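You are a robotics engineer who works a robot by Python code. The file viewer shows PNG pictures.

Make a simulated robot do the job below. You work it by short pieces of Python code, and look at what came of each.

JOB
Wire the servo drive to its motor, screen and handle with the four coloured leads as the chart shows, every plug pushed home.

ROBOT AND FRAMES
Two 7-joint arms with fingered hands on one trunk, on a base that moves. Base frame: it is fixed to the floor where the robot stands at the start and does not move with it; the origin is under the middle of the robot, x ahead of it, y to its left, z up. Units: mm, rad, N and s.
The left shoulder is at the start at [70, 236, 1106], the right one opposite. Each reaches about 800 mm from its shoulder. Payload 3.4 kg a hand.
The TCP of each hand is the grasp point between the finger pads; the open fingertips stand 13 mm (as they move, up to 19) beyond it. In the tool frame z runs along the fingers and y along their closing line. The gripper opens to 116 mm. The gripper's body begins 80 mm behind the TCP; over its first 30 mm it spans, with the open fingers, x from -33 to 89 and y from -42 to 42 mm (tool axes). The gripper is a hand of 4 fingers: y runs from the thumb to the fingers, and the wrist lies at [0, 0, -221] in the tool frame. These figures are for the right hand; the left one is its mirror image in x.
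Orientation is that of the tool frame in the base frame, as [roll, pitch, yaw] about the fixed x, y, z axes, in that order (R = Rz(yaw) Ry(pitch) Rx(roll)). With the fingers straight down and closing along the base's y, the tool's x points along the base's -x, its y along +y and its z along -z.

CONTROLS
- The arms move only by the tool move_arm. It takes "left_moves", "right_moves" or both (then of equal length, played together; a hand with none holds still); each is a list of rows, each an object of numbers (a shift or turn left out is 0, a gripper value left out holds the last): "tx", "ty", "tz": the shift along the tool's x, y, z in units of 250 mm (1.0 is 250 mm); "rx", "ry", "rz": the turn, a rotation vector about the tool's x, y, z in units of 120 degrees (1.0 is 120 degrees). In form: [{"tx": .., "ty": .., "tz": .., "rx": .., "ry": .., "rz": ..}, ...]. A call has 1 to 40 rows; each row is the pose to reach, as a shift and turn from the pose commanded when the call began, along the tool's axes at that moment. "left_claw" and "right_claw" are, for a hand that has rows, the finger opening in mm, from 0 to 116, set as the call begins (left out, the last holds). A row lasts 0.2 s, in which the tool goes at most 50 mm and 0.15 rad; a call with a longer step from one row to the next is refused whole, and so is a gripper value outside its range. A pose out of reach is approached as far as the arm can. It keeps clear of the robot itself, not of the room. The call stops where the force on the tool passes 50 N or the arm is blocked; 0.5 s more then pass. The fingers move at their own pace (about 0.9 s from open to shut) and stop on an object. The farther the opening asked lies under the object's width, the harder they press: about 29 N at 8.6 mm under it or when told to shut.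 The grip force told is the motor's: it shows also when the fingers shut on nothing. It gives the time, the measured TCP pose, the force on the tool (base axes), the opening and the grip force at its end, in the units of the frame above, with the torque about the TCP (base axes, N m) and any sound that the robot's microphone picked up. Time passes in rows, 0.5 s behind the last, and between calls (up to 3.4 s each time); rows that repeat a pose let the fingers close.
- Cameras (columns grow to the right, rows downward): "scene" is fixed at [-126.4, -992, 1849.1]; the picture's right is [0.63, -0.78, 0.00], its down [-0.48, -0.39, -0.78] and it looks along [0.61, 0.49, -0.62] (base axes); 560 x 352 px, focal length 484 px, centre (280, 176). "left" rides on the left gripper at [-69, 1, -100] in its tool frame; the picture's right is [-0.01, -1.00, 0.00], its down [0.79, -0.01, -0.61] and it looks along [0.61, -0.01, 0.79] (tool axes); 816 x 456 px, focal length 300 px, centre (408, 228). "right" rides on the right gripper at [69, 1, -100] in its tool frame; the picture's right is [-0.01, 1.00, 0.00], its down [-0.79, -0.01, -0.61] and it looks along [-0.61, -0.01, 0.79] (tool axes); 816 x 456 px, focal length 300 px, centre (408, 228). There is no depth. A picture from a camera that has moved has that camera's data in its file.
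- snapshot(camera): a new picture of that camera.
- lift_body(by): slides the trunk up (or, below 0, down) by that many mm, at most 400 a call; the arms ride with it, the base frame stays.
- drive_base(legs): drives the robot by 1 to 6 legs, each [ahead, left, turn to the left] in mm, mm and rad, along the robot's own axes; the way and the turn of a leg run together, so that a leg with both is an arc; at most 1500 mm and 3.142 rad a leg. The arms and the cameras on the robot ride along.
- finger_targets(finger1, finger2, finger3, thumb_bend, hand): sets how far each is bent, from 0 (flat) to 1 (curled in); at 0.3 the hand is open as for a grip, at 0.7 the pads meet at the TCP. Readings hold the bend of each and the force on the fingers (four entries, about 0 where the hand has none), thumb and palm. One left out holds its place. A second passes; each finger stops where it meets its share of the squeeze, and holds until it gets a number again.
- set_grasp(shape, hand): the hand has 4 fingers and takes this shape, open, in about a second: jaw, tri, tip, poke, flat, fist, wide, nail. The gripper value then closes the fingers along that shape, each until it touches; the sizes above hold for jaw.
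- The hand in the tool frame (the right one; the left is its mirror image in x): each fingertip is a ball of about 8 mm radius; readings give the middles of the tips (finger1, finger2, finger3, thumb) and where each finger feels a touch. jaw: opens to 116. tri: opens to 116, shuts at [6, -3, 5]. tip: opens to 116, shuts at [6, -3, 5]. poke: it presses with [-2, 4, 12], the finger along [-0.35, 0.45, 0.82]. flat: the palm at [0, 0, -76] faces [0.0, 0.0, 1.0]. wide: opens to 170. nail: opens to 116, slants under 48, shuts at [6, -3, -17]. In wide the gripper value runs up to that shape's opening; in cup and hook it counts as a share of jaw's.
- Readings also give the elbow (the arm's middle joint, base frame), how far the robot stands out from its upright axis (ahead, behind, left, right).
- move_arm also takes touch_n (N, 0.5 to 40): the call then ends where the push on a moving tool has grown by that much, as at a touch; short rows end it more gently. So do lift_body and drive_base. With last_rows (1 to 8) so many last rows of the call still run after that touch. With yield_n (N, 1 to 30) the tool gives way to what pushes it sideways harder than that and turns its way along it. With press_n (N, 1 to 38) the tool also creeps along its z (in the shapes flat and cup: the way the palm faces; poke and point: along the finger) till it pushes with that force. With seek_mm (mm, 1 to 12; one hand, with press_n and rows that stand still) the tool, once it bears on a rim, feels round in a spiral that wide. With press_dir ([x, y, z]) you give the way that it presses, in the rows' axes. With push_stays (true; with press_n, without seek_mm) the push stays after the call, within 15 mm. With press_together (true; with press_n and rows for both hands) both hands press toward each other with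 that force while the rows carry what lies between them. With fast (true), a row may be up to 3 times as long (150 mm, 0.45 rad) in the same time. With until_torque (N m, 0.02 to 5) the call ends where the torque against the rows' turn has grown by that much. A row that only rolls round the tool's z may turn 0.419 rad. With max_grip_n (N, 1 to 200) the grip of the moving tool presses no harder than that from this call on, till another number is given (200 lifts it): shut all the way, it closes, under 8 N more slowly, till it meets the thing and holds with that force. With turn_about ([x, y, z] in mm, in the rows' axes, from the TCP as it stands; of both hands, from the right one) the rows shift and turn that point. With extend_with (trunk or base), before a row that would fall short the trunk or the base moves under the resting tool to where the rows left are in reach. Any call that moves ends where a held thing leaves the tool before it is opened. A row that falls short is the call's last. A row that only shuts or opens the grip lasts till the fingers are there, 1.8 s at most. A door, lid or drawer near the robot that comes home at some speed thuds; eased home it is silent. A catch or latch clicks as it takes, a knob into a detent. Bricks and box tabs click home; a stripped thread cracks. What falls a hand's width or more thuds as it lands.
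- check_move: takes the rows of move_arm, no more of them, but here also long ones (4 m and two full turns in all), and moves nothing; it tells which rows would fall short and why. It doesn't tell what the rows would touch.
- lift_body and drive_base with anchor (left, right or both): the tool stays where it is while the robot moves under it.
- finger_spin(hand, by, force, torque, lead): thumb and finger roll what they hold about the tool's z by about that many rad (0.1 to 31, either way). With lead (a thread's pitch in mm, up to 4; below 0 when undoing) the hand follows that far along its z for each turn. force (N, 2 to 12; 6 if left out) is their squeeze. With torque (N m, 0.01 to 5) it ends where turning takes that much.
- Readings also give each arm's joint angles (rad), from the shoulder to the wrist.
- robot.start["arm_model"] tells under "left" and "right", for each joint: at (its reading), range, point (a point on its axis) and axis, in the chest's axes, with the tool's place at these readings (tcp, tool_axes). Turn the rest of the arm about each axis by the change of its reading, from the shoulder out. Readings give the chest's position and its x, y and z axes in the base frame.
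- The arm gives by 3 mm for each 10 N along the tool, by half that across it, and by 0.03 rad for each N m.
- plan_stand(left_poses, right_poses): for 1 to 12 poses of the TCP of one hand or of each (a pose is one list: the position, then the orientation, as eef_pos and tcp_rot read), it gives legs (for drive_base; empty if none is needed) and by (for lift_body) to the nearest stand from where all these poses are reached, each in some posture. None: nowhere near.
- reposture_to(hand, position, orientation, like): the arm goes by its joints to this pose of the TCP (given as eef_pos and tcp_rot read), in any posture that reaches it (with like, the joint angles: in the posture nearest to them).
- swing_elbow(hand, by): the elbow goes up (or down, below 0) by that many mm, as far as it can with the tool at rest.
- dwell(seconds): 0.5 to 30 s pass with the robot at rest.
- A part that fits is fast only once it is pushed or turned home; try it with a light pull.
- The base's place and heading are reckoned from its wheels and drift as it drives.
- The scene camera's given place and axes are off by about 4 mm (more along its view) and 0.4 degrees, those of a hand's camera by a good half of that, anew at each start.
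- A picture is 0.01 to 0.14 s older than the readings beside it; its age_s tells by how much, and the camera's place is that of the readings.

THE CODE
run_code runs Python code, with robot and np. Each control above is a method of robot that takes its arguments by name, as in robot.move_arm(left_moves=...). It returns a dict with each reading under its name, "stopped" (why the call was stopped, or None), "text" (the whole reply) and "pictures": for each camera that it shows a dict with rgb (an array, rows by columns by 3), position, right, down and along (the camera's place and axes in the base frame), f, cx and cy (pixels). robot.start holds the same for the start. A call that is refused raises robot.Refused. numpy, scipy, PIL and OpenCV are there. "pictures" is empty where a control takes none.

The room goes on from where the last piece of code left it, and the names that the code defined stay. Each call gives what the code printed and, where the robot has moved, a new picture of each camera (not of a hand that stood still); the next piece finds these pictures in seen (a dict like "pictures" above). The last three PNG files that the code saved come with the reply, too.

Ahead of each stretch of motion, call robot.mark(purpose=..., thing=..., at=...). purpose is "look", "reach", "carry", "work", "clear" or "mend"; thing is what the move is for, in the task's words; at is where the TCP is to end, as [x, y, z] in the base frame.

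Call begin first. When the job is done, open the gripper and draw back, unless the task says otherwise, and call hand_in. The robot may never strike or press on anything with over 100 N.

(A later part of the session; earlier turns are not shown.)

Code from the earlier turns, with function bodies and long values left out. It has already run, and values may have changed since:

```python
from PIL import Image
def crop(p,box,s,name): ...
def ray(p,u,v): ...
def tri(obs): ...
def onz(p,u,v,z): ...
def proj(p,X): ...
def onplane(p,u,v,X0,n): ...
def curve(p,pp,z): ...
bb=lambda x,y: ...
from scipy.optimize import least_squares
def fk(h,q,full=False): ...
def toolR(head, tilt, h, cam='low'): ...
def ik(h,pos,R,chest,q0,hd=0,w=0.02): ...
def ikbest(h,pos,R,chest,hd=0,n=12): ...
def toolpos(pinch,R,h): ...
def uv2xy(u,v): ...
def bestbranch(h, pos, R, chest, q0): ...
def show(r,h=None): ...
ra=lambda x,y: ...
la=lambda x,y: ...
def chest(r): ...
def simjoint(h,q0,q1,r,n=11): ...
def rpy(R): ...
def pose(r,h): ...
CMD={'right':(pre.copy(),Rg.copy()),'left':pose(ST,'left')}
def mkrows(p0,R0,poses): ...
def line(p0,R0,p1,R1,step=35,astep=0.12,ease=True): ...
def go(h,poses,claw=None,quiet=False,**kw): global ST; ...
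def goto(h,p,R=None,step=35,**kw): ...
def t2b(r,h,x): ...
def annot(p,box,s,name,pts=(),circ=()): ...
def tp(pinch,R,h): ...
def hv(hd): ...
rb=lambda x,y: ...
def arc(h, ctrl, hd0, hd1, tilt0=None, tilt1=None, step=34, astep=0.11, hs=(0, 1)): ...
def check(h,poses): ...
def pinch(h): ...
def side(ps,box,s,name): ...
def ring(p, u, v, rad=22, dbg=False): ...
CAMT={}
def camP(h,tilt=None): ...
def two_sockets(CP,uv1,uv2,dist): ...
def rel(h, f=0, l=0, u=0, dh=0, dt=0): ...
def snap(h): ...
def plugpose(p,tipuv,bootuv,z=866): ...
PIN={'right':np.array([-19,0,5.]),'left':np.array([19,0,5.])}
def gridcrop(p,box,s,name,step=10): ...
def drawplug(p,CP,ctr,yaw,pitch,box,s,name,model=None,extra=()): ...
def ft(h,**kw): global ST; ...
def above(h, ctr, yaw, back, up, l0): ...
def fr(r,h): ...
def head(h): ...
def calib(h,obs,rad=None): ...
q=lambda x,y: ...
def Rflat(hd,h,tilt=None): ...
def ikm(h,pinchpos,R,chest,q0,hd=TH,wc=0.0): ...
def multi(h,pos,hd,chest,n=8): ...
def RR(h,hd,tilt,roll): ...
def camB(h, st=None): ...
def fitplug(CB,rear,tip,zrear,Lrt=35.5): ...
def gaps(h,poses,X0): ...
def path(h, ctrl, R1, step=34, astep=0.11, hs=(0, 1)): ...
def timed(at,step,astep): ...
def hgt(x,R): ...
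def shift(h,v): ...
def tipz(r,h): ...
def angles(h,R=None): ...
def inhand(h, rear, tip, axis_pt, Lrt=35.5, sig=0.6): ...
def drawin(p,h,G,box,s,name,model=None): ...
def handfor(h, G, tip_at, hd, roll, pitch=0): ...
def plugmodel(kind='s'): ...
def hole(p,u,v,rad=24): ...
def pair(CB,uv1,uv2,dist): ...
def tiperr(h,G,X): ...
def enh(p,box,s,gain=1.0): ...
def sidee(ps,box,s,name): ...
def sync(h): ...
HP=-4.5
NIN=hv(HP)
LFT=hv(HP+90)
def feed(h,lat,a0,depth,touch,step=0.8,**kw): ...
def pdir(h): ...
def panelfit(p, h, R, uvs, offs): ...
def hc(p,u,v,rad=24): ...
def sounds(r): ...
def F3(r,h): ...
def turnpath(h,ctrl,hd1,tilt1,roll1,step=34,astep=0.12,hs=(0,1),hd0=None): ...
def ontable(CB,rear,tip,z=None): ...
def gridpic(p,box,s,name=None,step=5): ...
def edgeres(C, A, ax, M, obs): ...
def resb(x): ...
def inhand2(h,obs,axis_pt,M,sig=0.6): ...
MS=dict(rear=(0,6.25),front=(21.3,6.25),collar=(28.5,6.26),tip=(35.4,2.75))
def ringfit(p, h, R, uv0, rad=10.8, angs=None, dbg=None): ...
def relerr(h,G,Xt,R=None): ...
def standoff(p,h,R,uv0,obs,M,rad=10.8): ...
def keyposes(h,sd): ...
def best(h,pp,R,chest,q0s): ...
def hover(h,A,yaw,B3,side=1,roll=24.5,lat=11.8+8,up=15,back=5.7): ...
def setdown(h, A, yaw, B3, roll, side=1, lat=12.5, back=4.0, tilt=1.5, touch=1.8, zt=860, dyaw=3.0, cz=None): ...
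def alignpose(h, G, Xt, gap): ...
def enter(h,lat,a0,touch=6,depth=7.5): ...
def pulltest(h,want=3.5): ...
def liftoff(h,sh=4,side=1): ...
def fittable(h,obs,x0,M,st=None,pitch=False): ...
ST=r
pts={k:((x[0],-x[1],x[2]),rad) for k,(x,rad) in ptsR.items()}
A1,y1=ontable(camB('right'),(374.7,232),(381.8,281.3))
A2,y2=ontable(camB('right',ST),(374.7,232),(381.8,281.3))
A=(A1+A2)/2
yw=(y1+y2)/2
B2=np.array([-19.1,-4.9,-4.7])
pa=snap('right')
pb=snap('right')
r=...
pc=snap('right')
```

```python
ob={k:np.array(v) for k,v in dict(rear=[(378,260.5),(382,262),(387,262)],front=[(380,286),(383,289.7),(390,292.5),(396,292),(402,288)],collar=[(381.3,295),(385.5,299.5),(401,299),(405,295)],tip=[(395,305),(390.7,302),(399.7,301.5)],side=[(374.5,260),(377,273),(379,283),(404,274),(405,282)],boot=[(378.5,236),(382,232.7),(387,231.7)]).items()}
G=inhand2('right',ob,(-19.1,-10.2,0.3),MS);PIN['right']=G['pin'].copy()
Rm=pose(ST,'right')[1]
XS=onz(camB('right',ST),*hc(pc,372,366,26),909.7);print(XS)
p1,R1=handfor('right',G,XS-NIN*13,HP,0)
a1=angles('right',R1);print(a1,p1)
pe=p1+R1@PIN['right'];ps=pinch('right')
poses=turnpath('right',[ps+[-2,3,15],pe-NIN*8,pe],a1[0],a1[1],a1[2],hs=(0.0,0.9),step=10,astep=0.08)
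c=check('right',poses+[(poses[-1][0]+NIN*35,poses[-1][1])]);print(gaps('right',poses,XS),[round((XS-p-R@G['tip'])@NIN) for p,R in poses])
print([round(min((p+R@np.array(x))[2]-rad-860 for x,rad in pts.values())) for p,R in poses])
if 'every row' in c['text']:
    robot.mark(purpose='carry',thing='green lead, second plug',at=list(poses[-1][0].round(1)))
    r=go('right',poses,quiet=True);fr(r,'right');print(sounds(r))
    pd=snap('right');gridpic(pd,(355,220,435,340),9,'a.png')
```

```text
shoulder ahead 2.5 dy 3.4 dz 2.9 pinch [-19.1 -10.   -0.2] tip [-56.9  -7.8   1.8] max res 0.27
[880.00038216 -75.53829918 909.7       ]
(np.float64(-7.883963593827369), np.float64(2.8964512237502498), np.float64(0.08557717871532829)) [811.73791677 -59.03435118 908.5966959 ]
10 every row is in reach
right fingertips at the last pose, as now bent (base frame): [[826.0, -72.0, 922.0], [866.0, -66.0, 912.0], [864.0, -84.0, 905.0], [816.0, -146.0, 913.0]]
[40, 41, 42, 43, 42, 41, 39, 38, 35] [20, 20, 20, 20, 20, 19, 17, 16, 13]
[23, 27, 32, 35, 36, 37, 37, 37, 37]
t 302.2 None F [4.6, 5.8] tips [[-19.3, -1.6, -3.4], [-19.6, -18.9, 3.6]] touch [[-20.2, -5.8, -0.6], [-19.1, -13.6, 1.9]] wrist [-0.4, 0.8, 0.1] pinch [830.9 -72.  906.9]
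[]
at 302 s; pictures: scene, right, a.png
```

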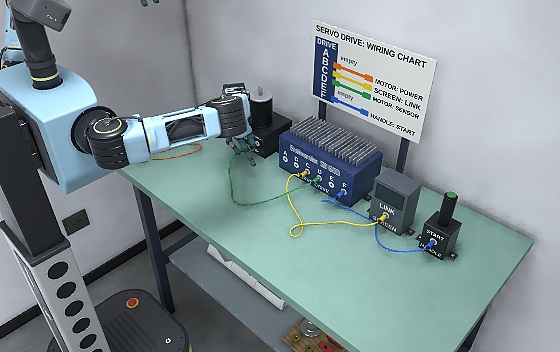

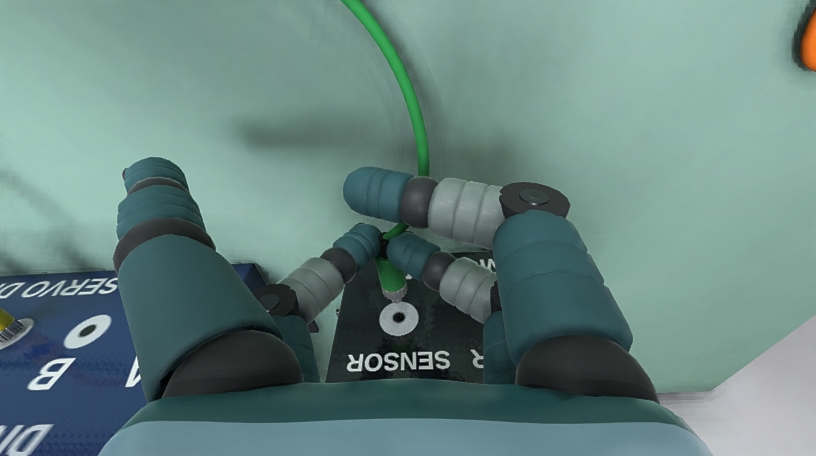

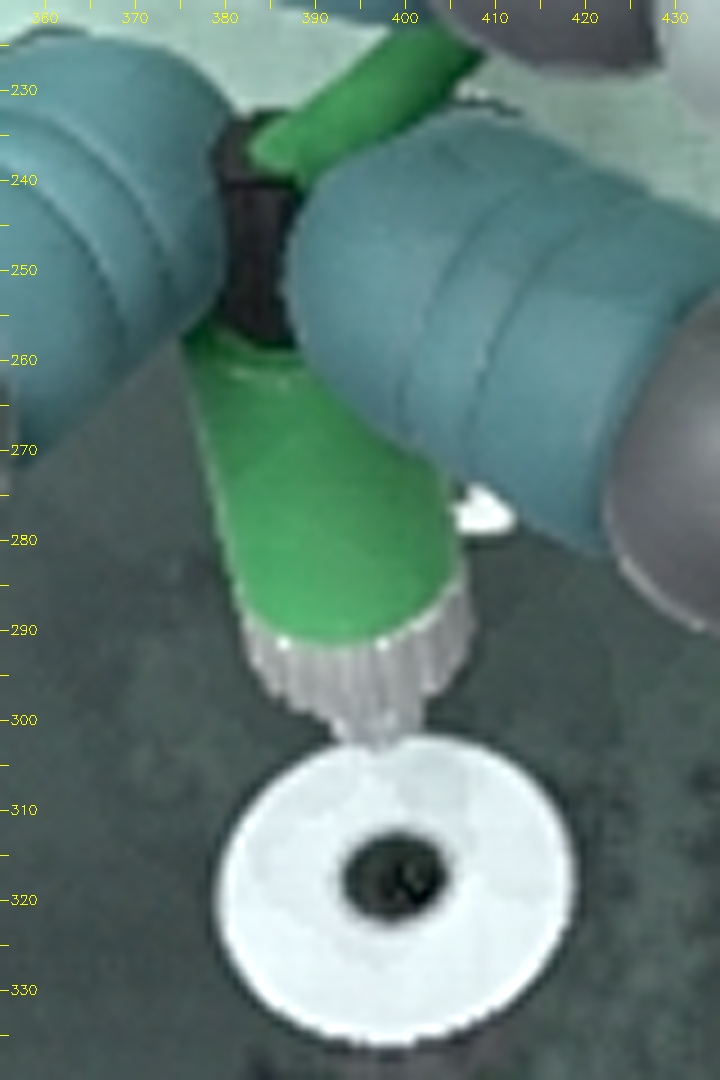

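```python
ob={k:np.array(v) for k,v in dict(rear=[(379,260.3),(382.5,261.7),(387,262)],front=[(382,286.5),(386.5,291),(392,291.8),(397.5,291),(403,287.5)],collar=[(383,294),(387,298.3),(403.5,297.5),(406.8,293)],tip=[(397,303.7),(392.3,301),(402,299.7)],side=[(375.3,260),(378.5,273),(380.5,283),(405,274),(406.7,282)],boot=[(378.5,236),(382,232.9),(387,231.9)]).items()}
G=inhand2('right',ob,(-19.3,-10.0,0.4),MS);PIN['right']=G['pin'].copy()
Rm=pose(ST,'right')[1]
Xt=ringfit(pd,'right',Rm,(398.8,317.7),angs=np.r_[np.arange(-60,241,8)],rad=10.72);d=relerr('right',G,Xt,Rm);print(t2b(ST,'right',Xt))
p1,R1=alignpose('right',G,Xt,6.0);print(angles('right',R1))
r=goto('right',p1,R1,step=4,quiet=True);fr(r,'right')
pd=snap('right');gridpic(pd,(360,225,430,325),10,'a.png')
Rm=pose(ST,'right')[1]
uv=proj(CAMT['right'],G['tip']+G['ax']*6);print(uv)
Xt=ringfit(pd,'right',Rm,uv,rad=10.72);Xt=ringfit(pd,'right',Rm,proj(CAMT['right'],Xt),rad=10.72);d=relerr('right',G,Xt,Rm);print(t2b(ST,'right',Xt))
```

```text
shoulder ahead 2.5 dy 4.6 dz 3.6 pinch [-19.3  -9.8   0.2] tip [-57.   -6.8   2.6] max res 0.25
ring n 38 rms 0.05 centre px [398.9 317.9] tool [-68.2  -5.9  -1.5]
hole - tipball: ahead 11.1 left 0.2 up 4.6  plug heading -3.5 pitch -1.0
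[879.96121151 -74.82999109 910.44739783]
(np.float64(-8.842491504513063), np.float64(3.939459864303545), np.float64(0.1560116822855098))
t 303.2 None F [4.7, 5.7] tips [[-19.3, -1.6, -3.4], [-19.6, -18.9, 3.6]] touch [[-19.8, -5.8, -0.8], [-18.8, -14.6, 2.3]] wrist [1.0, -0.4, 0.2] pinch [834.9 -72.1 911.3]
[398.00175166 305.0827166 ]
ring n 28 rms 0.06 centre px [396.4 304.8] tool [-62.9  -7.2   3.1]
ring n 28 rms 0.06 centre px [396.4 304.7] tool [-62.6  -7.2   2.9]
hole - tipball: ahead 5.6 left -0.8 up -0.0  plug heading -4.2 pitch 0.2
[878.19013586 -76.09238485 911.34815188]
at 303 s; pictures: scene, right, a.png
```

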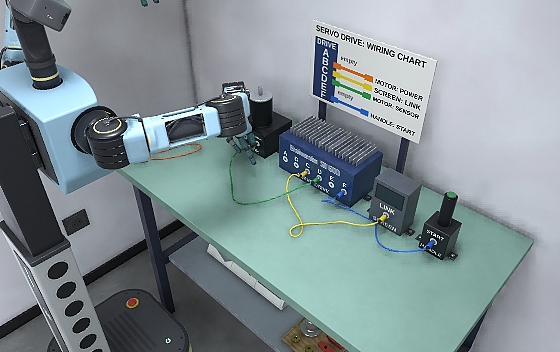

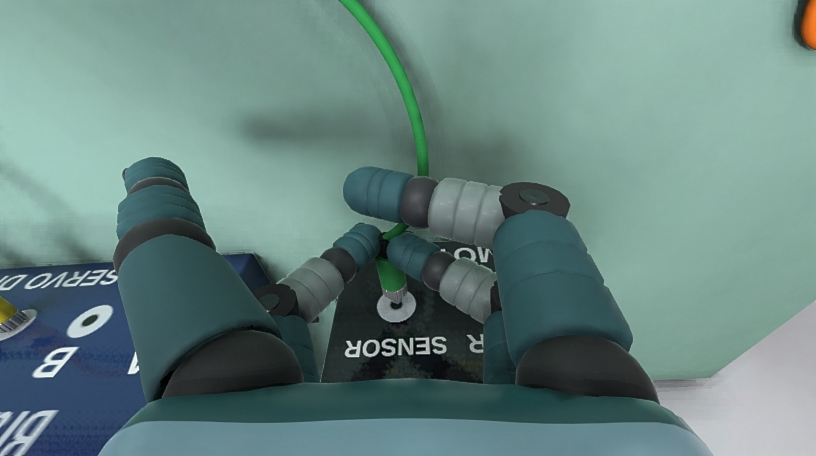

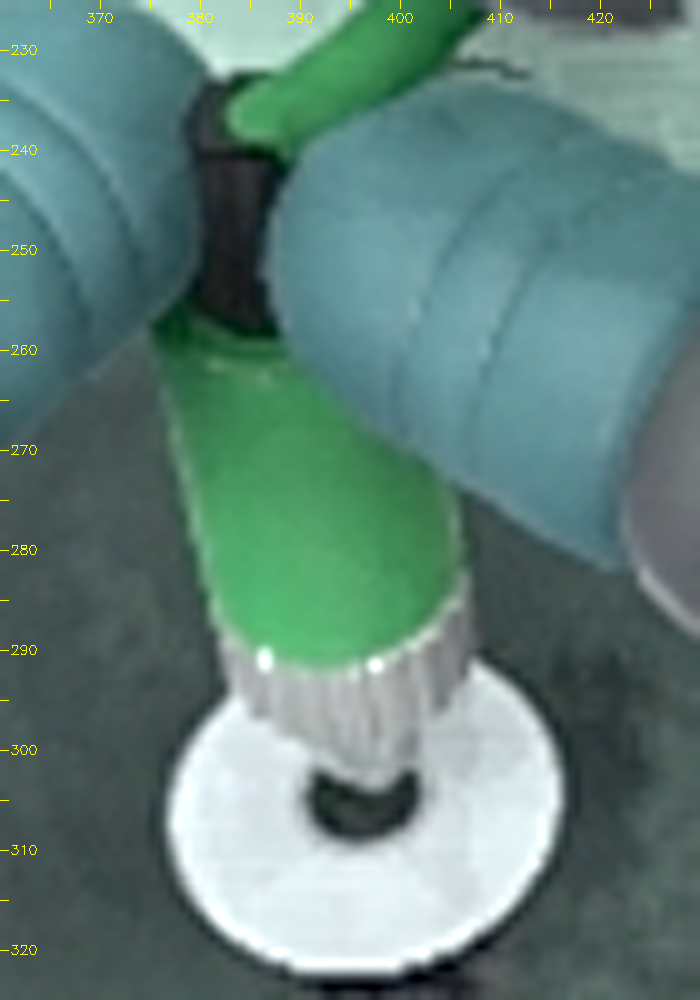

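```python
robot.mark(purpose='work',thing='green plug into MOTOR SENSOR',at=list((CMD['right'][0]+NIN*13).round(1)))
r=enter('right',LFT*(-0.8)+[0,0,-0.3],3.4,touch=5.5)
pe_=snap('right');Image.fromarray(np.hstack([gridpic(pd,(360,225,430,325),10),gridpic(pe_,(360,225,430,325),10)])).save('a.png')
Rm=pose(ST,'right')[1]
Xt=ringfit(pe_,'right',Rm,proj(CAMT['right'],G['tip']),rad=10.78);Xt=ringfit(pe_,'right',Rm,proj(CAMT['right'],Xt),rad=10.78);v=Rm@(Xt-G['pin']);print('hole - pinch',v@NIN,v@LFT,v[2],angles('right',Rm))
```

```text
t 306.4 stopped in row 13 (right hand): the force on the tool changed by as much as was asked; the commanded pose now lies on the row's line, as far along as the tool got F [5.2, 5.8] tips [[-19.3, -1.6, -3.4], [-19.6, -18.9, 3.6]] touch [[-20.9, -4.6, -1.5], [-19.0, -14.5, 2.1]] wrist [-1.9, 0.9, -0.3] pinch [842.6 -72.6 909.3]
advance 7.8 [-2.   0.7 -0.3] ["stopped in row 13 (right hand): the force on the tool changed by as much as was asked; the commanded pose now lies on the row's line, as far along as the tool got"]
ring n 28 rms 0.08 centre px [396.1 298. ] tool [-55.9  -7.1   2. ]
ring n 28 rms 0.07 centre px [396. 298.] tool [-55.6  -7.1   1.8]
hole - pinch 36.47091037270724 -0.060946664003999534 0.8969545367935385 (np.float64(-8.835413859484564), np.float64(3.9534704180630804), np.float64(0.3196729450623783))
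at 306 s; pictures: scene, right, a.png
```

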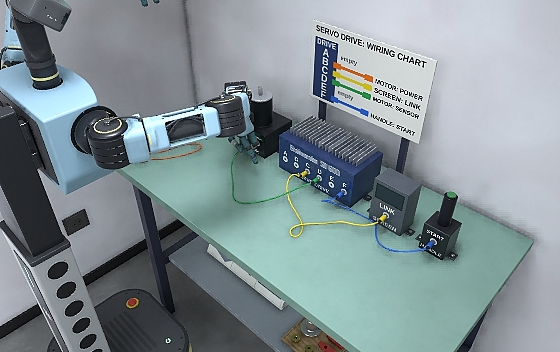

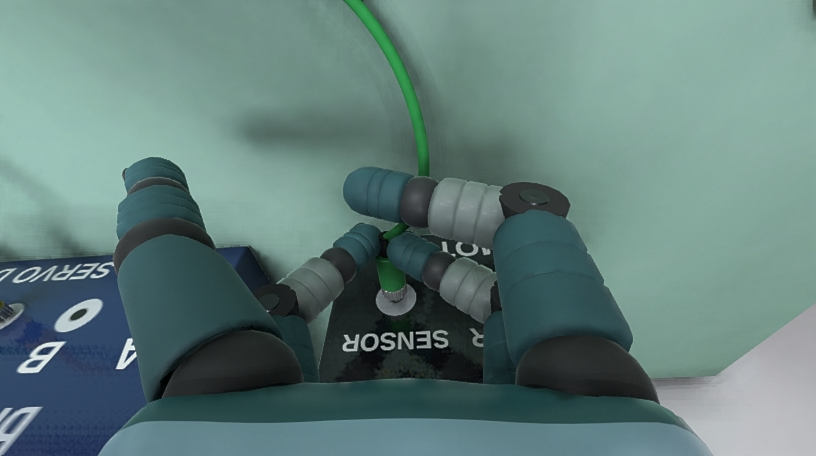

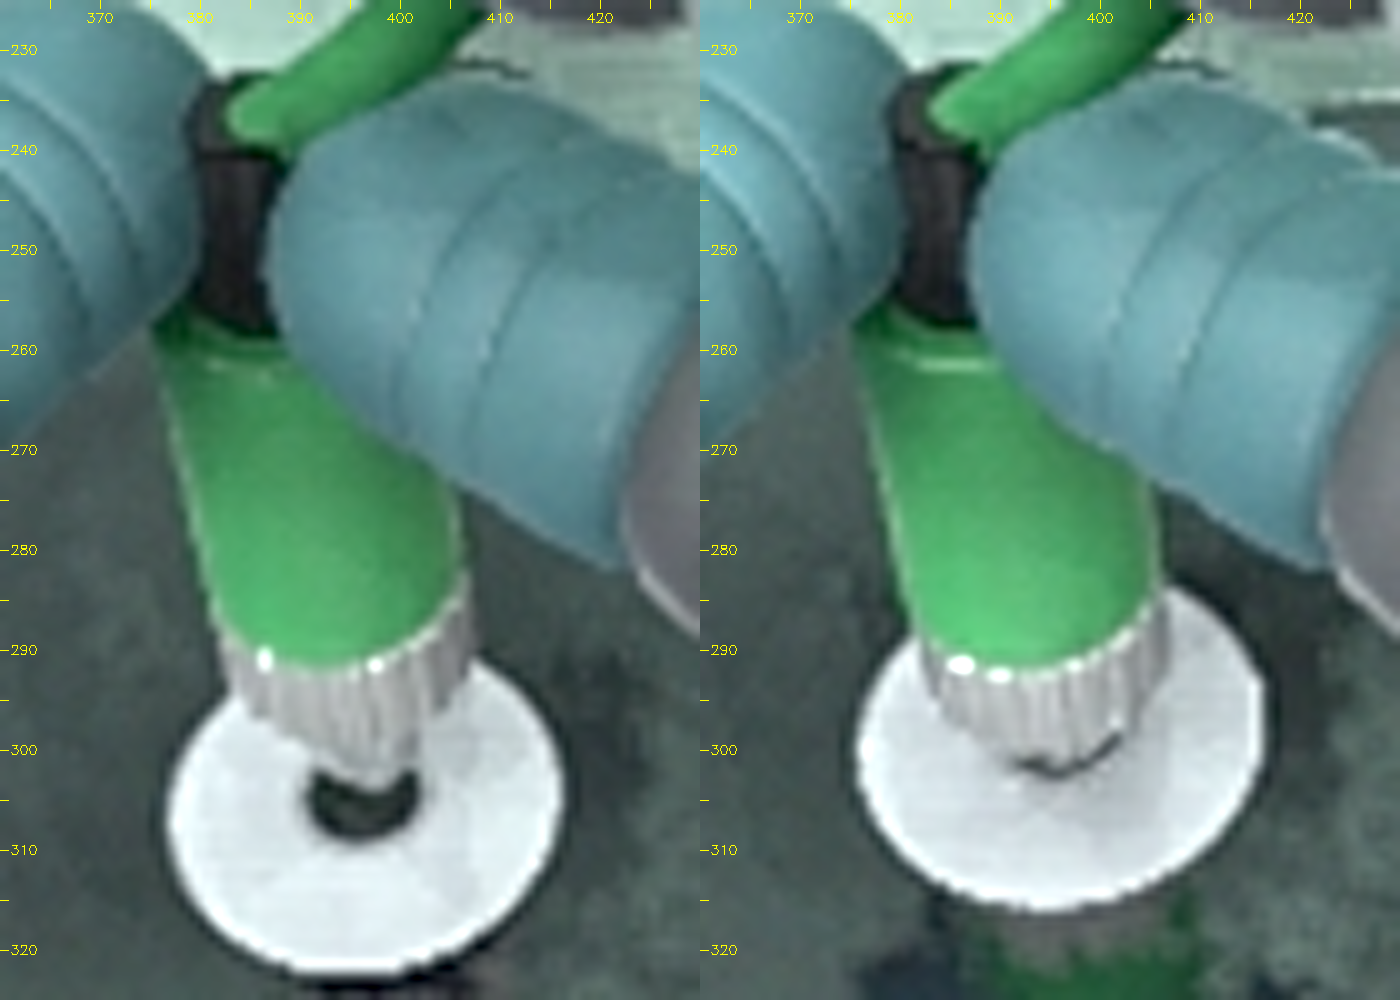

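```python
r=feed('right',np.array([0,0,0.5]),0,22,16.5,step=1.0);print(F3(r,'right'),sounds(r))
pg=snap('right');ph=pg
if any('snap' in s for s in sounds(r)):
    r=pulltest('right',want=2.5);ph=snap('right')
Image.fromarray(np.hstack([gridpic(pg,(360,225,430,325),10),gridpic(ph,(360,225,430,325),10)])).save('a.png')
```

```text
t 309.9 stopped in row 15 (right hand): the force on the tool changed by as much as was asked; the commanded pose now lies on the row's line, as far along as the tool got F [11.7, 8.1] tips [[-19.1, -4.5, -3.8], [-19.3, -21.2, 3.5]] touch [[-21.5, -6.9, -1.5], [-19.9, -14.7, 1.9]] wrist [-7.0, 2.3, 0.1] pinch [848.9 -72.  910.4]
advance 6.2 of 22.0 ['heard: snap']
[-7.2  1.7  0.1] ['heard: snap', "stopped in row 15 (right hand): the force on the tool changed by as much as was asked; the commanded pose now lies on the row's line, as far along as the tool got"]
t 311.1 None F [7.1, 6.8] tips [[-18.6, -3.2, -3.7], [-20.1, -20.0, 2.9]] touch [[-20.5, -7.5, -0.8], [-18.7, -14.8, 1.5]] wrist [2.6, 0.1, 0.0] pinch [848.4 -71.9 911.2]
[2.6 0.3 0. ] moved -0.5 []
at 311 s; pictures: scene, right, a.png
```

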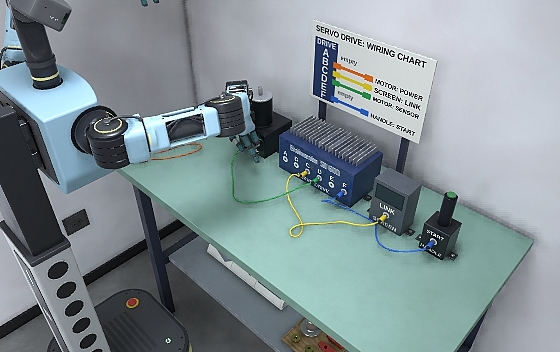

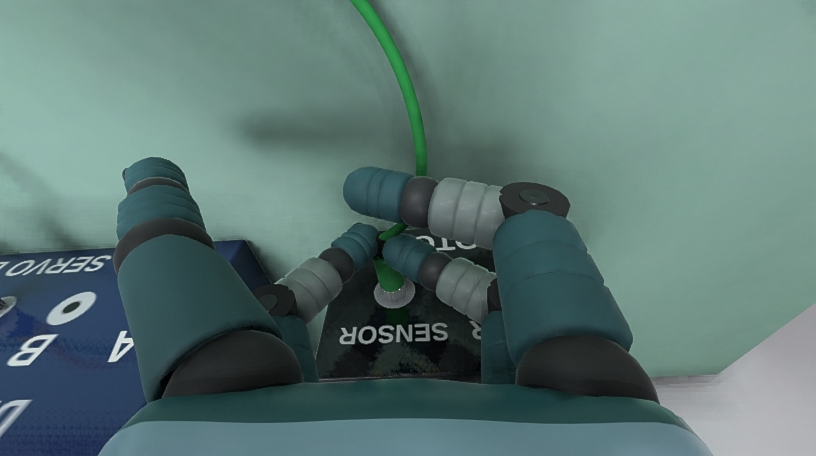

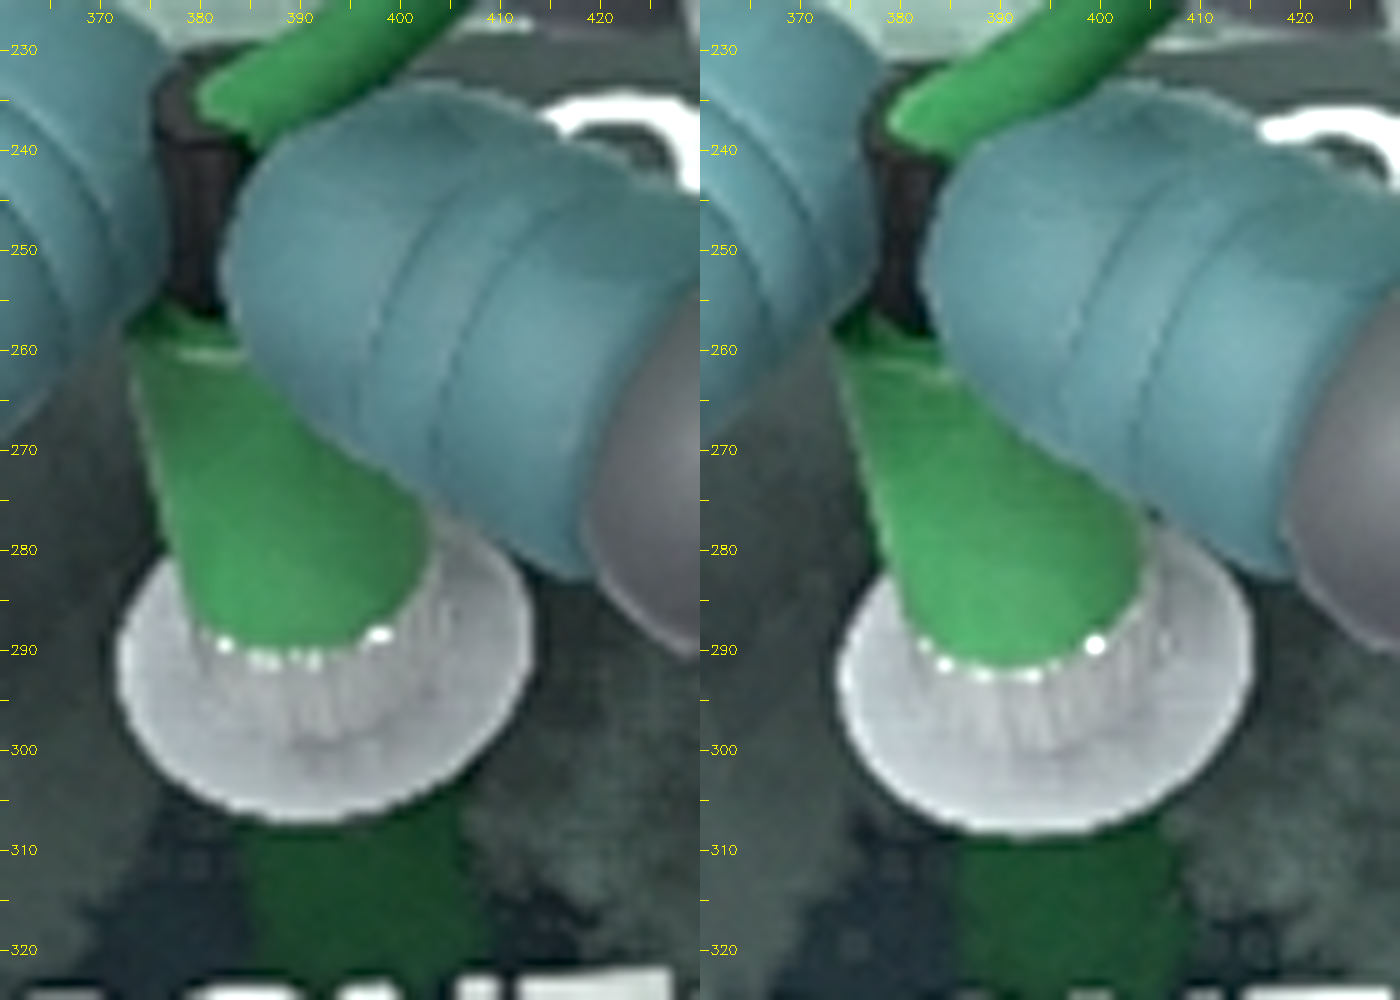

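```python
robot.mark(purpose='clear',thing='green plug in MOTOR SENSOR',at=[825,-58,950])
r=ft('right',finger3=0.5);sync('right')
PIN['right']=np.array([-19.3,-9.0,2.0])
pl=snap('left');gridpic(pl,(365,55,425,125),11,'a.png')
A=np.array([616.8,194.5,868])+[0.8,-1.5,0];yw=154.5
p1,R1=hover('right',A,yw-2,B2,side=-1,up=15,lat=23,back=4.5,roll=25.3);pe=p1+R1@PIN['right']
poses=liftoff('right',5,side=-1)
save=CMD['right'];CMD['right']=poses[-1];p_=pinch('right')
poses+=turnpath('right',[p_+[-40,0,55],np.array([720,40,985]),pe+[25,-20,110],pe],yw-2,1.5,-25.3,hs=(0.15,0.9),astep=0.135)
CMD['right']=save
c=check('right',poses);print(gaps('right',poses,XS))
print([round(min((p+R@np.array(x))[2]-rad-860 for x,rad in pts.values())) for p,R in poses])
```

```text
t 312.0 bend [0.85, 0.77, 0.5, 0.0] F [1.1, 0.1] tips [[-18.6, -3.2, -3.7], [-19.0, -36.7, 3.5]] touch [[-19.9, -8.0, -0.1], None] wrist [2.5, 0.7, 1.2] None
33 every row is in reach
right fingertips at the last pose, as now bent (base frame): [[648.0, 157.0, 895.0], [612.0, 171.0, 880.0], [628.0, 201.0, 888.0], [681.0, 220.0, 920.0]]
[20, 20, 20, 22, 34, 49, 58, 62, 64, 67, 71, 76, 81, 87, 95, 97, 99, 102, 106, 110, 117, 123, 131, 140, 149, 158, 168, 177, 186, 195, 203, 210, 215]
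[39, 44, 53, 68, 81, 91, 96, 99, 102, 104, 107, 109, 111, 112, 114, 114, 114, 114, 113, 111, 109, 105, 101, 97, 91, 85, 79, 72, 65, 58, 49, 31, 15]
at 312 s; pictures: scene, a.png
```

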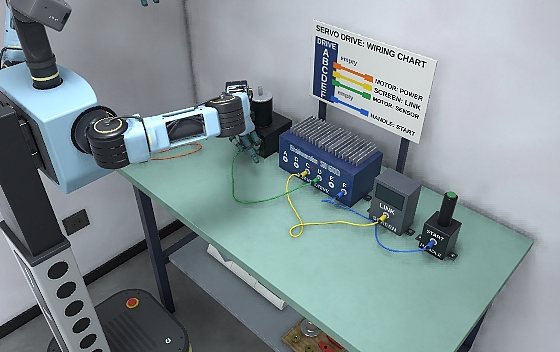

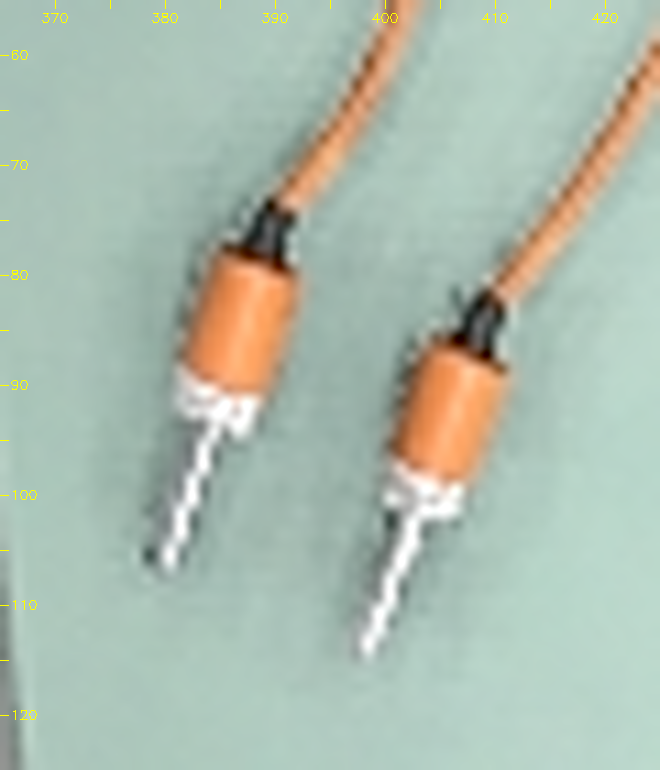

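```python
robot.mark(purpose='reach',thing='orange lead, first plug',at=list(p1.round(1)))
r=go('right',poses,quiet=True);fr(r,'right');print(sounds(r),r['right_bend'],tipz(r,'right'),r['right_joint angles'])
pa=snap('right');gridpic(pa,(320,190,430,320),8,'a.png')
```

```text
t 319.1 None F [0.0, 0.0] tips [[-18.6, -3.2, -3.7], [-18.4, -36.5, 4.3]] touch [0, 0] wrist [-0.1, 0.5, 0.2] pinch [615.6 178.4 877.3]
[] [0.85, 0.77, 0.5, 0.0] [np.float64(20.0), np.float64(26.8)] [1.587, 0.232, -2.087, 1.997, 1.005, -0.759, -2.304]
at 319 s; pictures: scene, right, a.png
```

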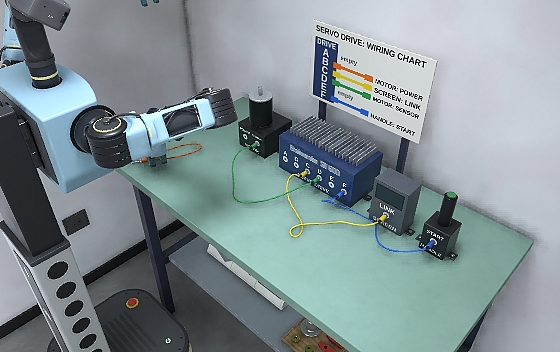

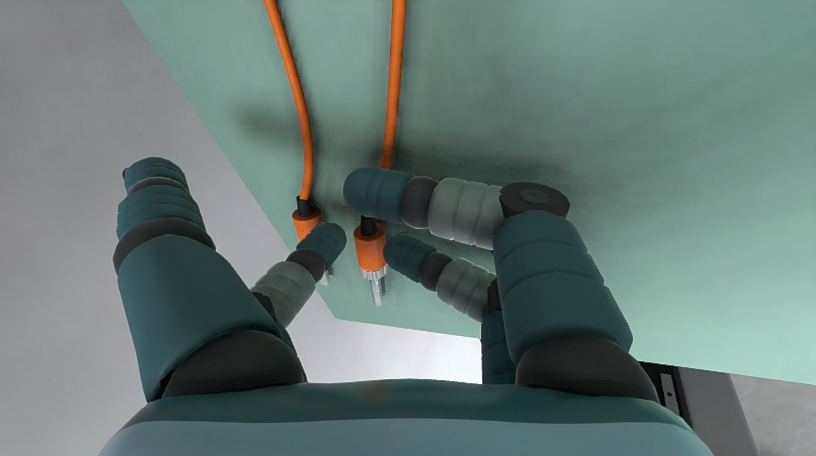

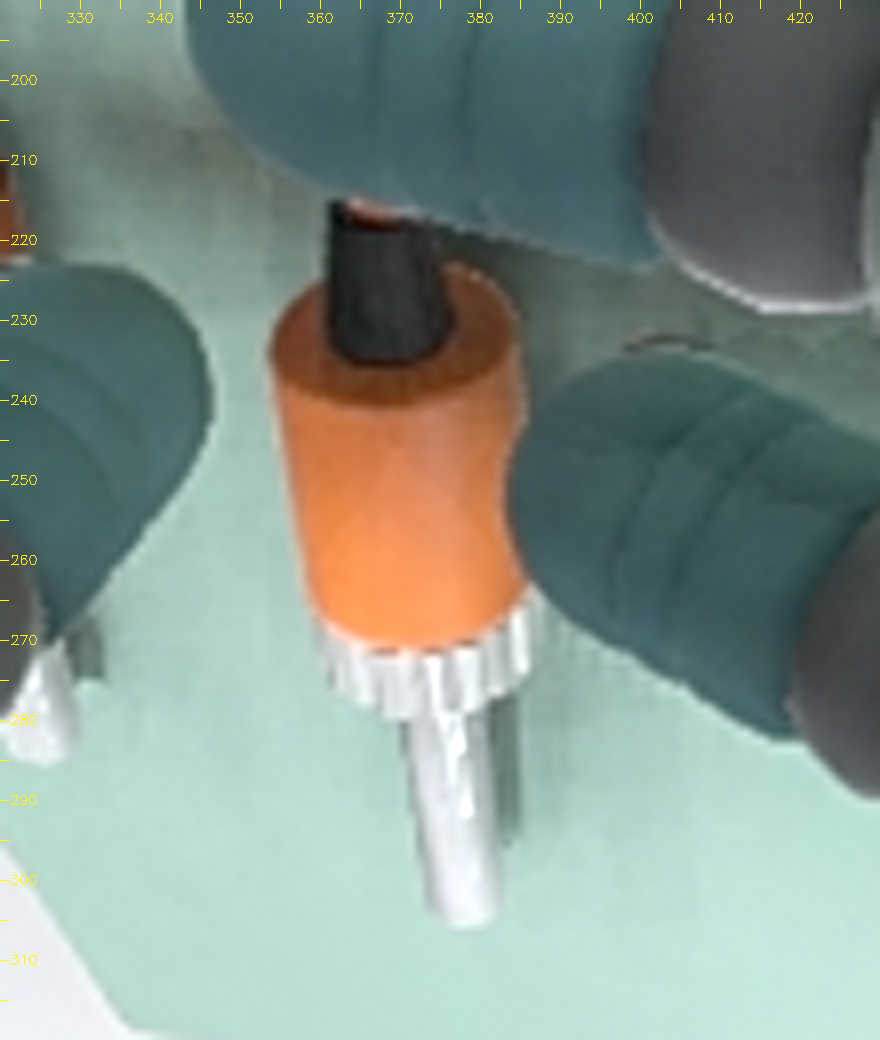

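```python
def edgeres(C,A,ax,M,obs):
    out=[];o=np.array(C['position'])
    for k,pp in obs.items():
        for uv in pp:
            _,d=ray(C,*uv)
            if k=='tip':
                q=A+ax*M['tip'][0]-o;out.append(np.linalg.norm(q-(q@d)*d)-M['tip'][1])
            elif k in('side','pinside'):
                n=np.cross(d,ax);n/=np.linalg.norm(n);out.append(abs((A-o)@n)-(M['rear'][1] if k=='side' else M['end'][1]))
            else:
                c=A+ax*M[k][0];X=o+d*((c-o)@ax)/(d@ax);rr=X-c;e=np.linalg.norm(rr)-M[k][1]
                tg=np.cross(ax,rr/np.linalg.norm(rr));n=np.cross(d,tg);n/=np.linalg.norm(n)
                out.append(e*abs(n@rr/np.linalg.norm(rr)))
    return np.array(out)
ob=dict(rear=[(353.8,234),(356.5,238),(362,240.3),(368,241),(376,239.5),(382,236),(384.8,230.5),(378,223.5),(358,226.5)],front=[(359.3,265),(362,269),(367,271),(372,271.3),(379,270),(384,266.5)],collar=[(362,276),(366,279),(370,280),(383,277.5),(386,274.5)],side=[(354.3,240),(356.5,252),(358.5,262),(385.6,240)],pinside=[(371.3,283),(373.3,300),(381.3,281),(382.7,300)],end=[(378.3,306),(374.5,304.5),(382,304.3)])
out=[]
for st in (None,ST):
    CBb=camB('right',st)
    def resb(x):
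        M=dict(rear=(0,x[3]),front=(x[4],x[3]),collar=(x[5],x[6]),end=(x[7],x[8]))
        return edgeres(CBb,np.array([x[0],x[1],860+x[3]]),hv(x[2]),M,ob)
    s=least_squares(resb,[617,193,154,8,20.7,28.5,8,55,2.75]);print(s.x.round(2),np.abs(s.fun).max().round(2));out.append(s.x)
print(CMD['right'][0],ST['right_eef_pos'])
x=np.mean(out,0);MO=dict(rear=(0,x[3]),front=(x[4],x[3]),collar=(x[5],x[6]),end=(x[7],x[8]),tip=(x[7],x[8]),boot=(-9.3,3.2));AO=np.array([x[0],x[1],860+x[3]]);ywO=x[2]
```

```text
[616.59 194.97 153.28   7.86  21.32  28.34   7.91  57.66   2.94] 0.31
[619.37 195.21 153.01   7.76  20.93  27.88   7.75  62.34   2.95] 1.05
[626.77855721 159.80240474 876.20619164] [628.6, 161.6, 874.9]
at 319 s; pictures: none, as the robot has not moved
```

```python
x=out[0];MO=dict(rear=(0,7.85),front=(21.3,7.85),collar=(28.4,7.9),end=(57.0,2.9),tip=(57.0,2.9),boot=(-9.3,3.2))
A=np.array([616.7,195.0,867.9]);yw=153.3;B2=np.array([-19.0,-3.4,-3.7])
r=setdown('right',A,yw,B2,25.3,side=-1,back=4.3,lat=13.3,touch=1.5,dyaw=2)
pa=snap('right');gridpic(pa,(330,205,430,335),8,'a.png')
```

```text
t 321.9 stopped in row 12 (right hand): the force on the tool changed by as much as was asked; the commanded pose now lies on the row's line, as far along as the tool got F [0.4, 0.0] tips [[-18.3, -4.3, -4.8], [-18.4, -36.5, 4.3]] touch [[-20.6, -3.3, 0.4], None] wrist [-0.1, -1.0, 0.8] pinch [618.7 191.  864.2]
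n 4 [0.1, 0.4, 0.0, 0.1, 0.0, 0.0] [np.float64(8.3), np.float64(13.9)]
at 322 s; pictures: scene, right, a.png
```

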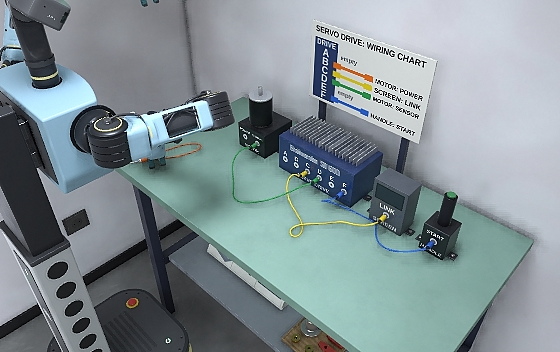

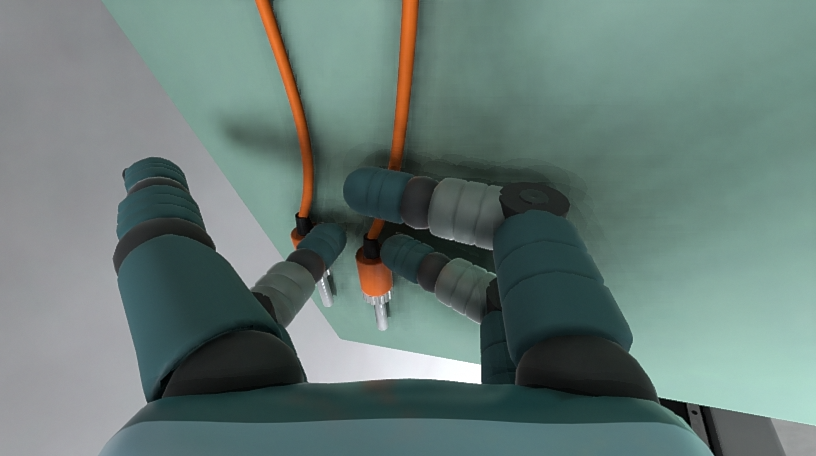

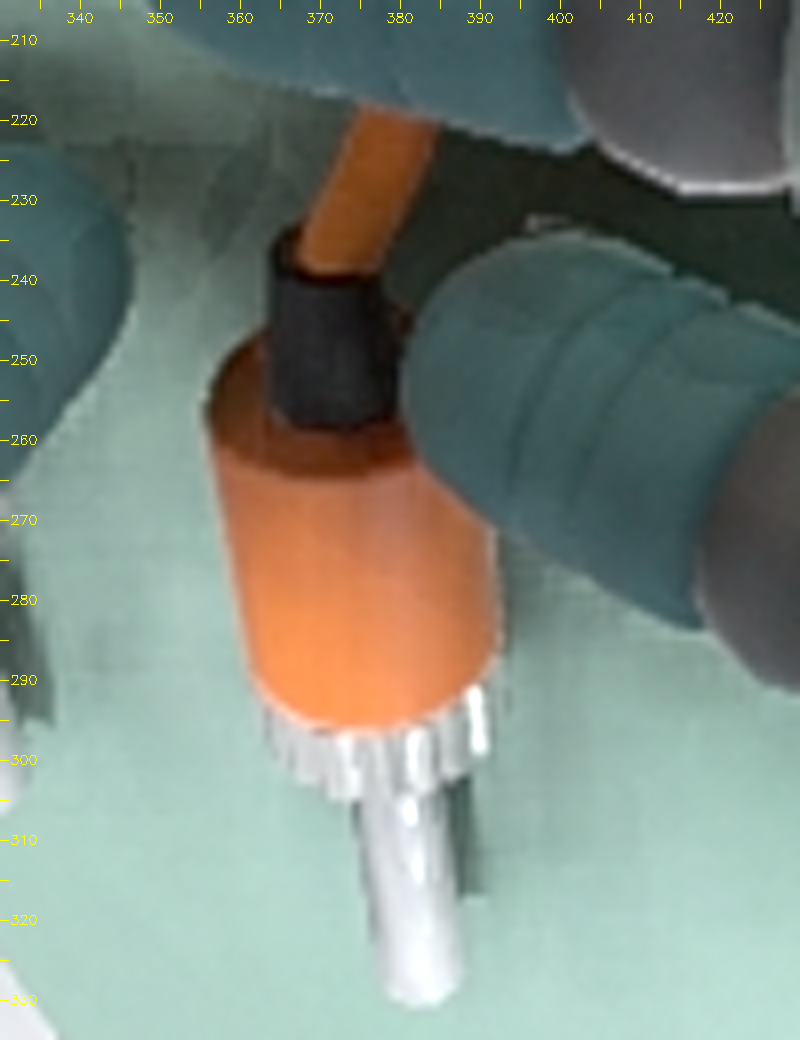

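```python
r=ft('right',finger3=0.78)
pb=snap('right');Image.fromarray(np.hstack([gridpic(pa,(340,215,420,335),7),gridpic(pb,(340,215,420,335),7)])).save('a.png')
```

```text
t 323.1 bend [0.85, 0.77, 0.63, 0.0] F [8.7, 7.2] tips [[-19.0, -3.2, -4.9], [-19.2, -19.1, 3.0]] touch [[-18.9, -5.5, -0.9], [-18.8, -15.0, 1.1]] wrist [0.2, 0.6, 2.5] None
at 323 s; pictures: scene, a.png
```

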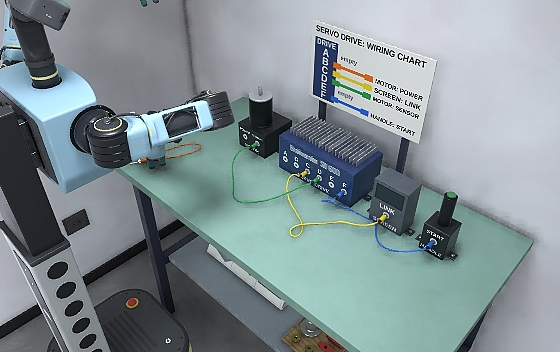

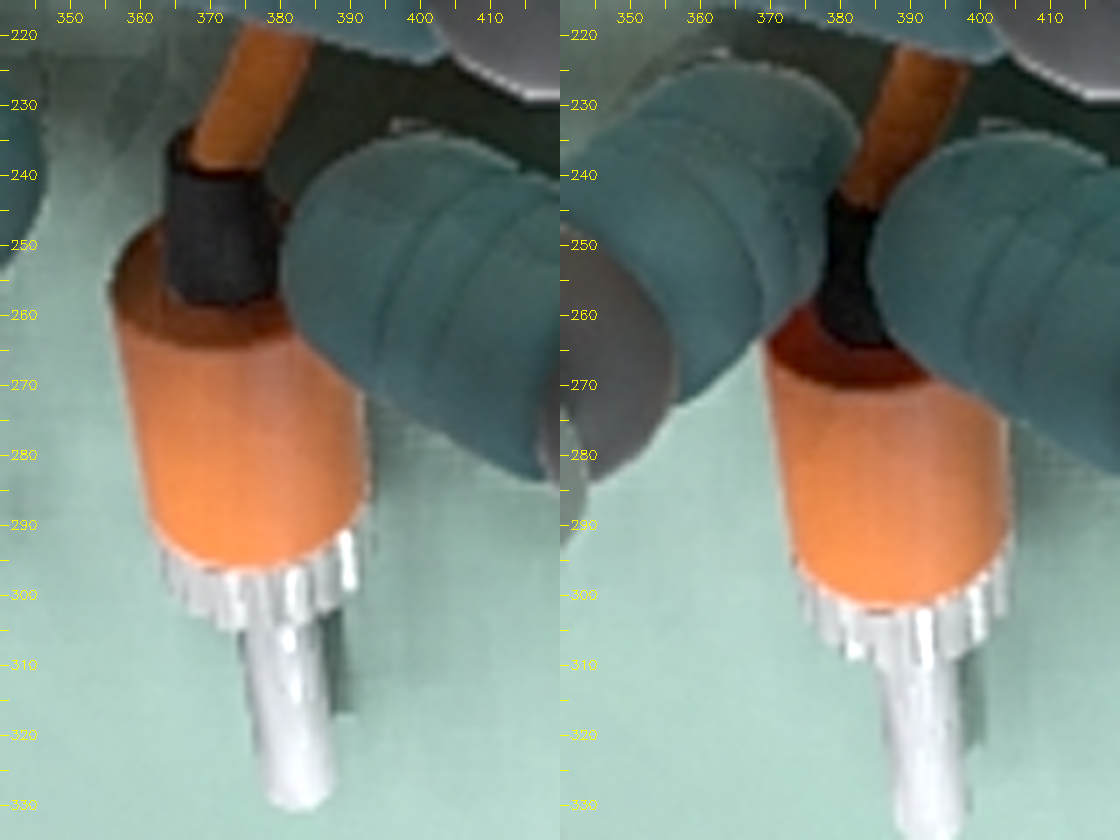

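```python
gridpic(pb,(355,225,420,345),9,'a.png')
```

```text
at 323 s; pictures: a.png
```

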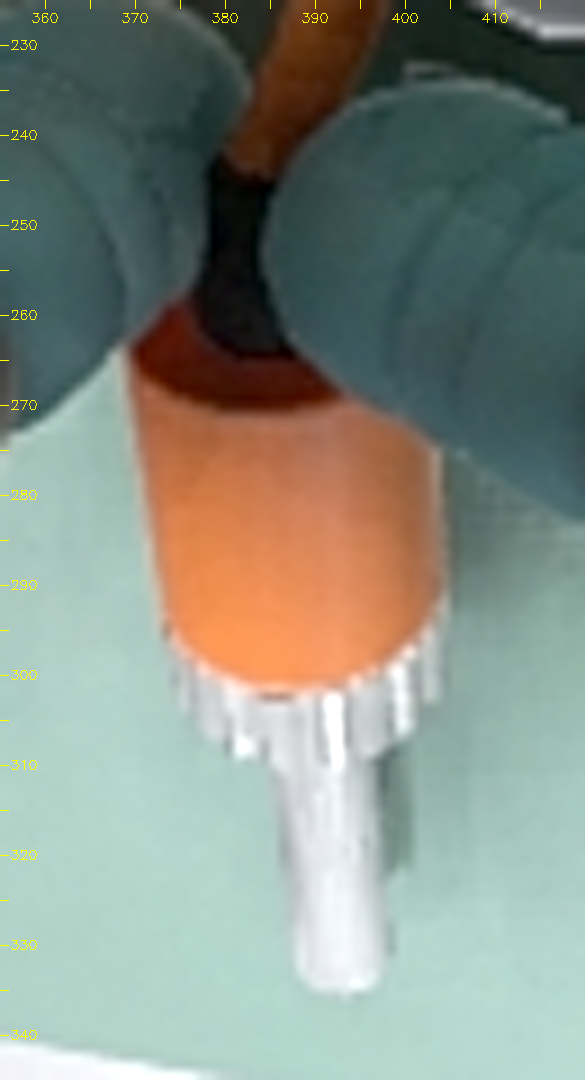

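```python
obb=dict(rear=[(370,265),(375,268.7),(384,270.7),(392,269.7)],front=[(373.5,295),(378,299.5),(386,302),(394,301),(401,296.5)],side=[(369.5,268),(371.5,282),(373,292),(404,277),(404.7,289)],pinside=[(386,312),(387.7,328),(397,312),(397.8,328)],end=[(392.7,335.5),(388.7,333.7),(396.7,334)])
for z in (-1.5,-0.5,0.5): G=inhand2('right',obb,(-19.1,-10.7,z),MO)
oba=dict(rear=[(356,256),(359,261.3),(370,265),(379,264),(359,249)],front=[(362,290),(367,294.5),(375,296.5),(384,295),(391,289)],side=[(357,262),(360,280),(392.3,273),(393,284)],pinside=[(375,308),(377,324),(386.3,308),(387.7,323)],end=[(382.5,331),(378.3,329),(387,329)])
CBb=camB('right',ST)
for o_ in (oba,obb):
    def resb(x):
        pt=np.radians(x[3]);ax=hv(x[2])*np.cos(pt)-[0,0,np.sin(pt)]
        return edgeres(CBb,np.array([x[0],x[1],x[4]]),ax,MO,o_)
    s=least_squares(resb,[617,195,154,0,868]);print(s.x.round(2),np.abs(s.fun).max().round(2),(pose(ST,'right')[1].T@(s.x[[0,1,4]]-pose(ST,'right')[0])).round(1))
```

```text
shoulder ahead 4.8 dy 1.2 dz 0.5 pinch [-19.1 -10.8  -1.6] tip [-80.9  -9.5  -1.1] max res 0.21
shoulder ahead 5.7 dy 1.2 dz 0.2 pinch [-19.1 -10.9  -0.8] tip [-81.7  -9.6  -0.6] max res 0.24
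shoulder ahead 6.5 dy 1.3 dz -0.0 pinch [-19.1 -11.   -0. ] tip [-82.6  -9.6  -0.1] max res 0.27
[ 6.1920e+02  1.9861e+02  1.5272e+02 -3.8000e-01  8.6825e+02] 0.25 [-23.4 -16.6   1.4]
[6.1579e+02 1.9289e+02 1.5262e+02 6.0000e-02 8.6851e+02] 0.2 [-23.7 -10.7  -1.7]
at 323 s; pictures: none, as the robot has not moved
```

```python
robot.mark(purpose='carry',thing='orange lead, first plug',at=[785,0,910])
r=go('right',[shift('right',[0,0,d]) for d in (1.5,3.5,7,12,18,24)],quiet=True);fr(r,'right');print(sounds(r))
pc=snap('right');Image.fromarray(np.hstack([gridpic(pb,(350,220,425,345),8),gridpic(pc,(350,220,425,345),8)])).save('a.png')
```

```text
t 324.9 None F [5.3, 5.3] tips [[-18.5, 0.2, -2.3], [-19.0, -16.9, 3.1]] touch [[-19.9, -5.2, 0.3], [-19.8, -12.1, 1.5]] wrist [0.8, 0.1, 0.1] pinch [618.5 190.3 885.7]
[]
at 325 s; pictures: scene, right, a.png
```

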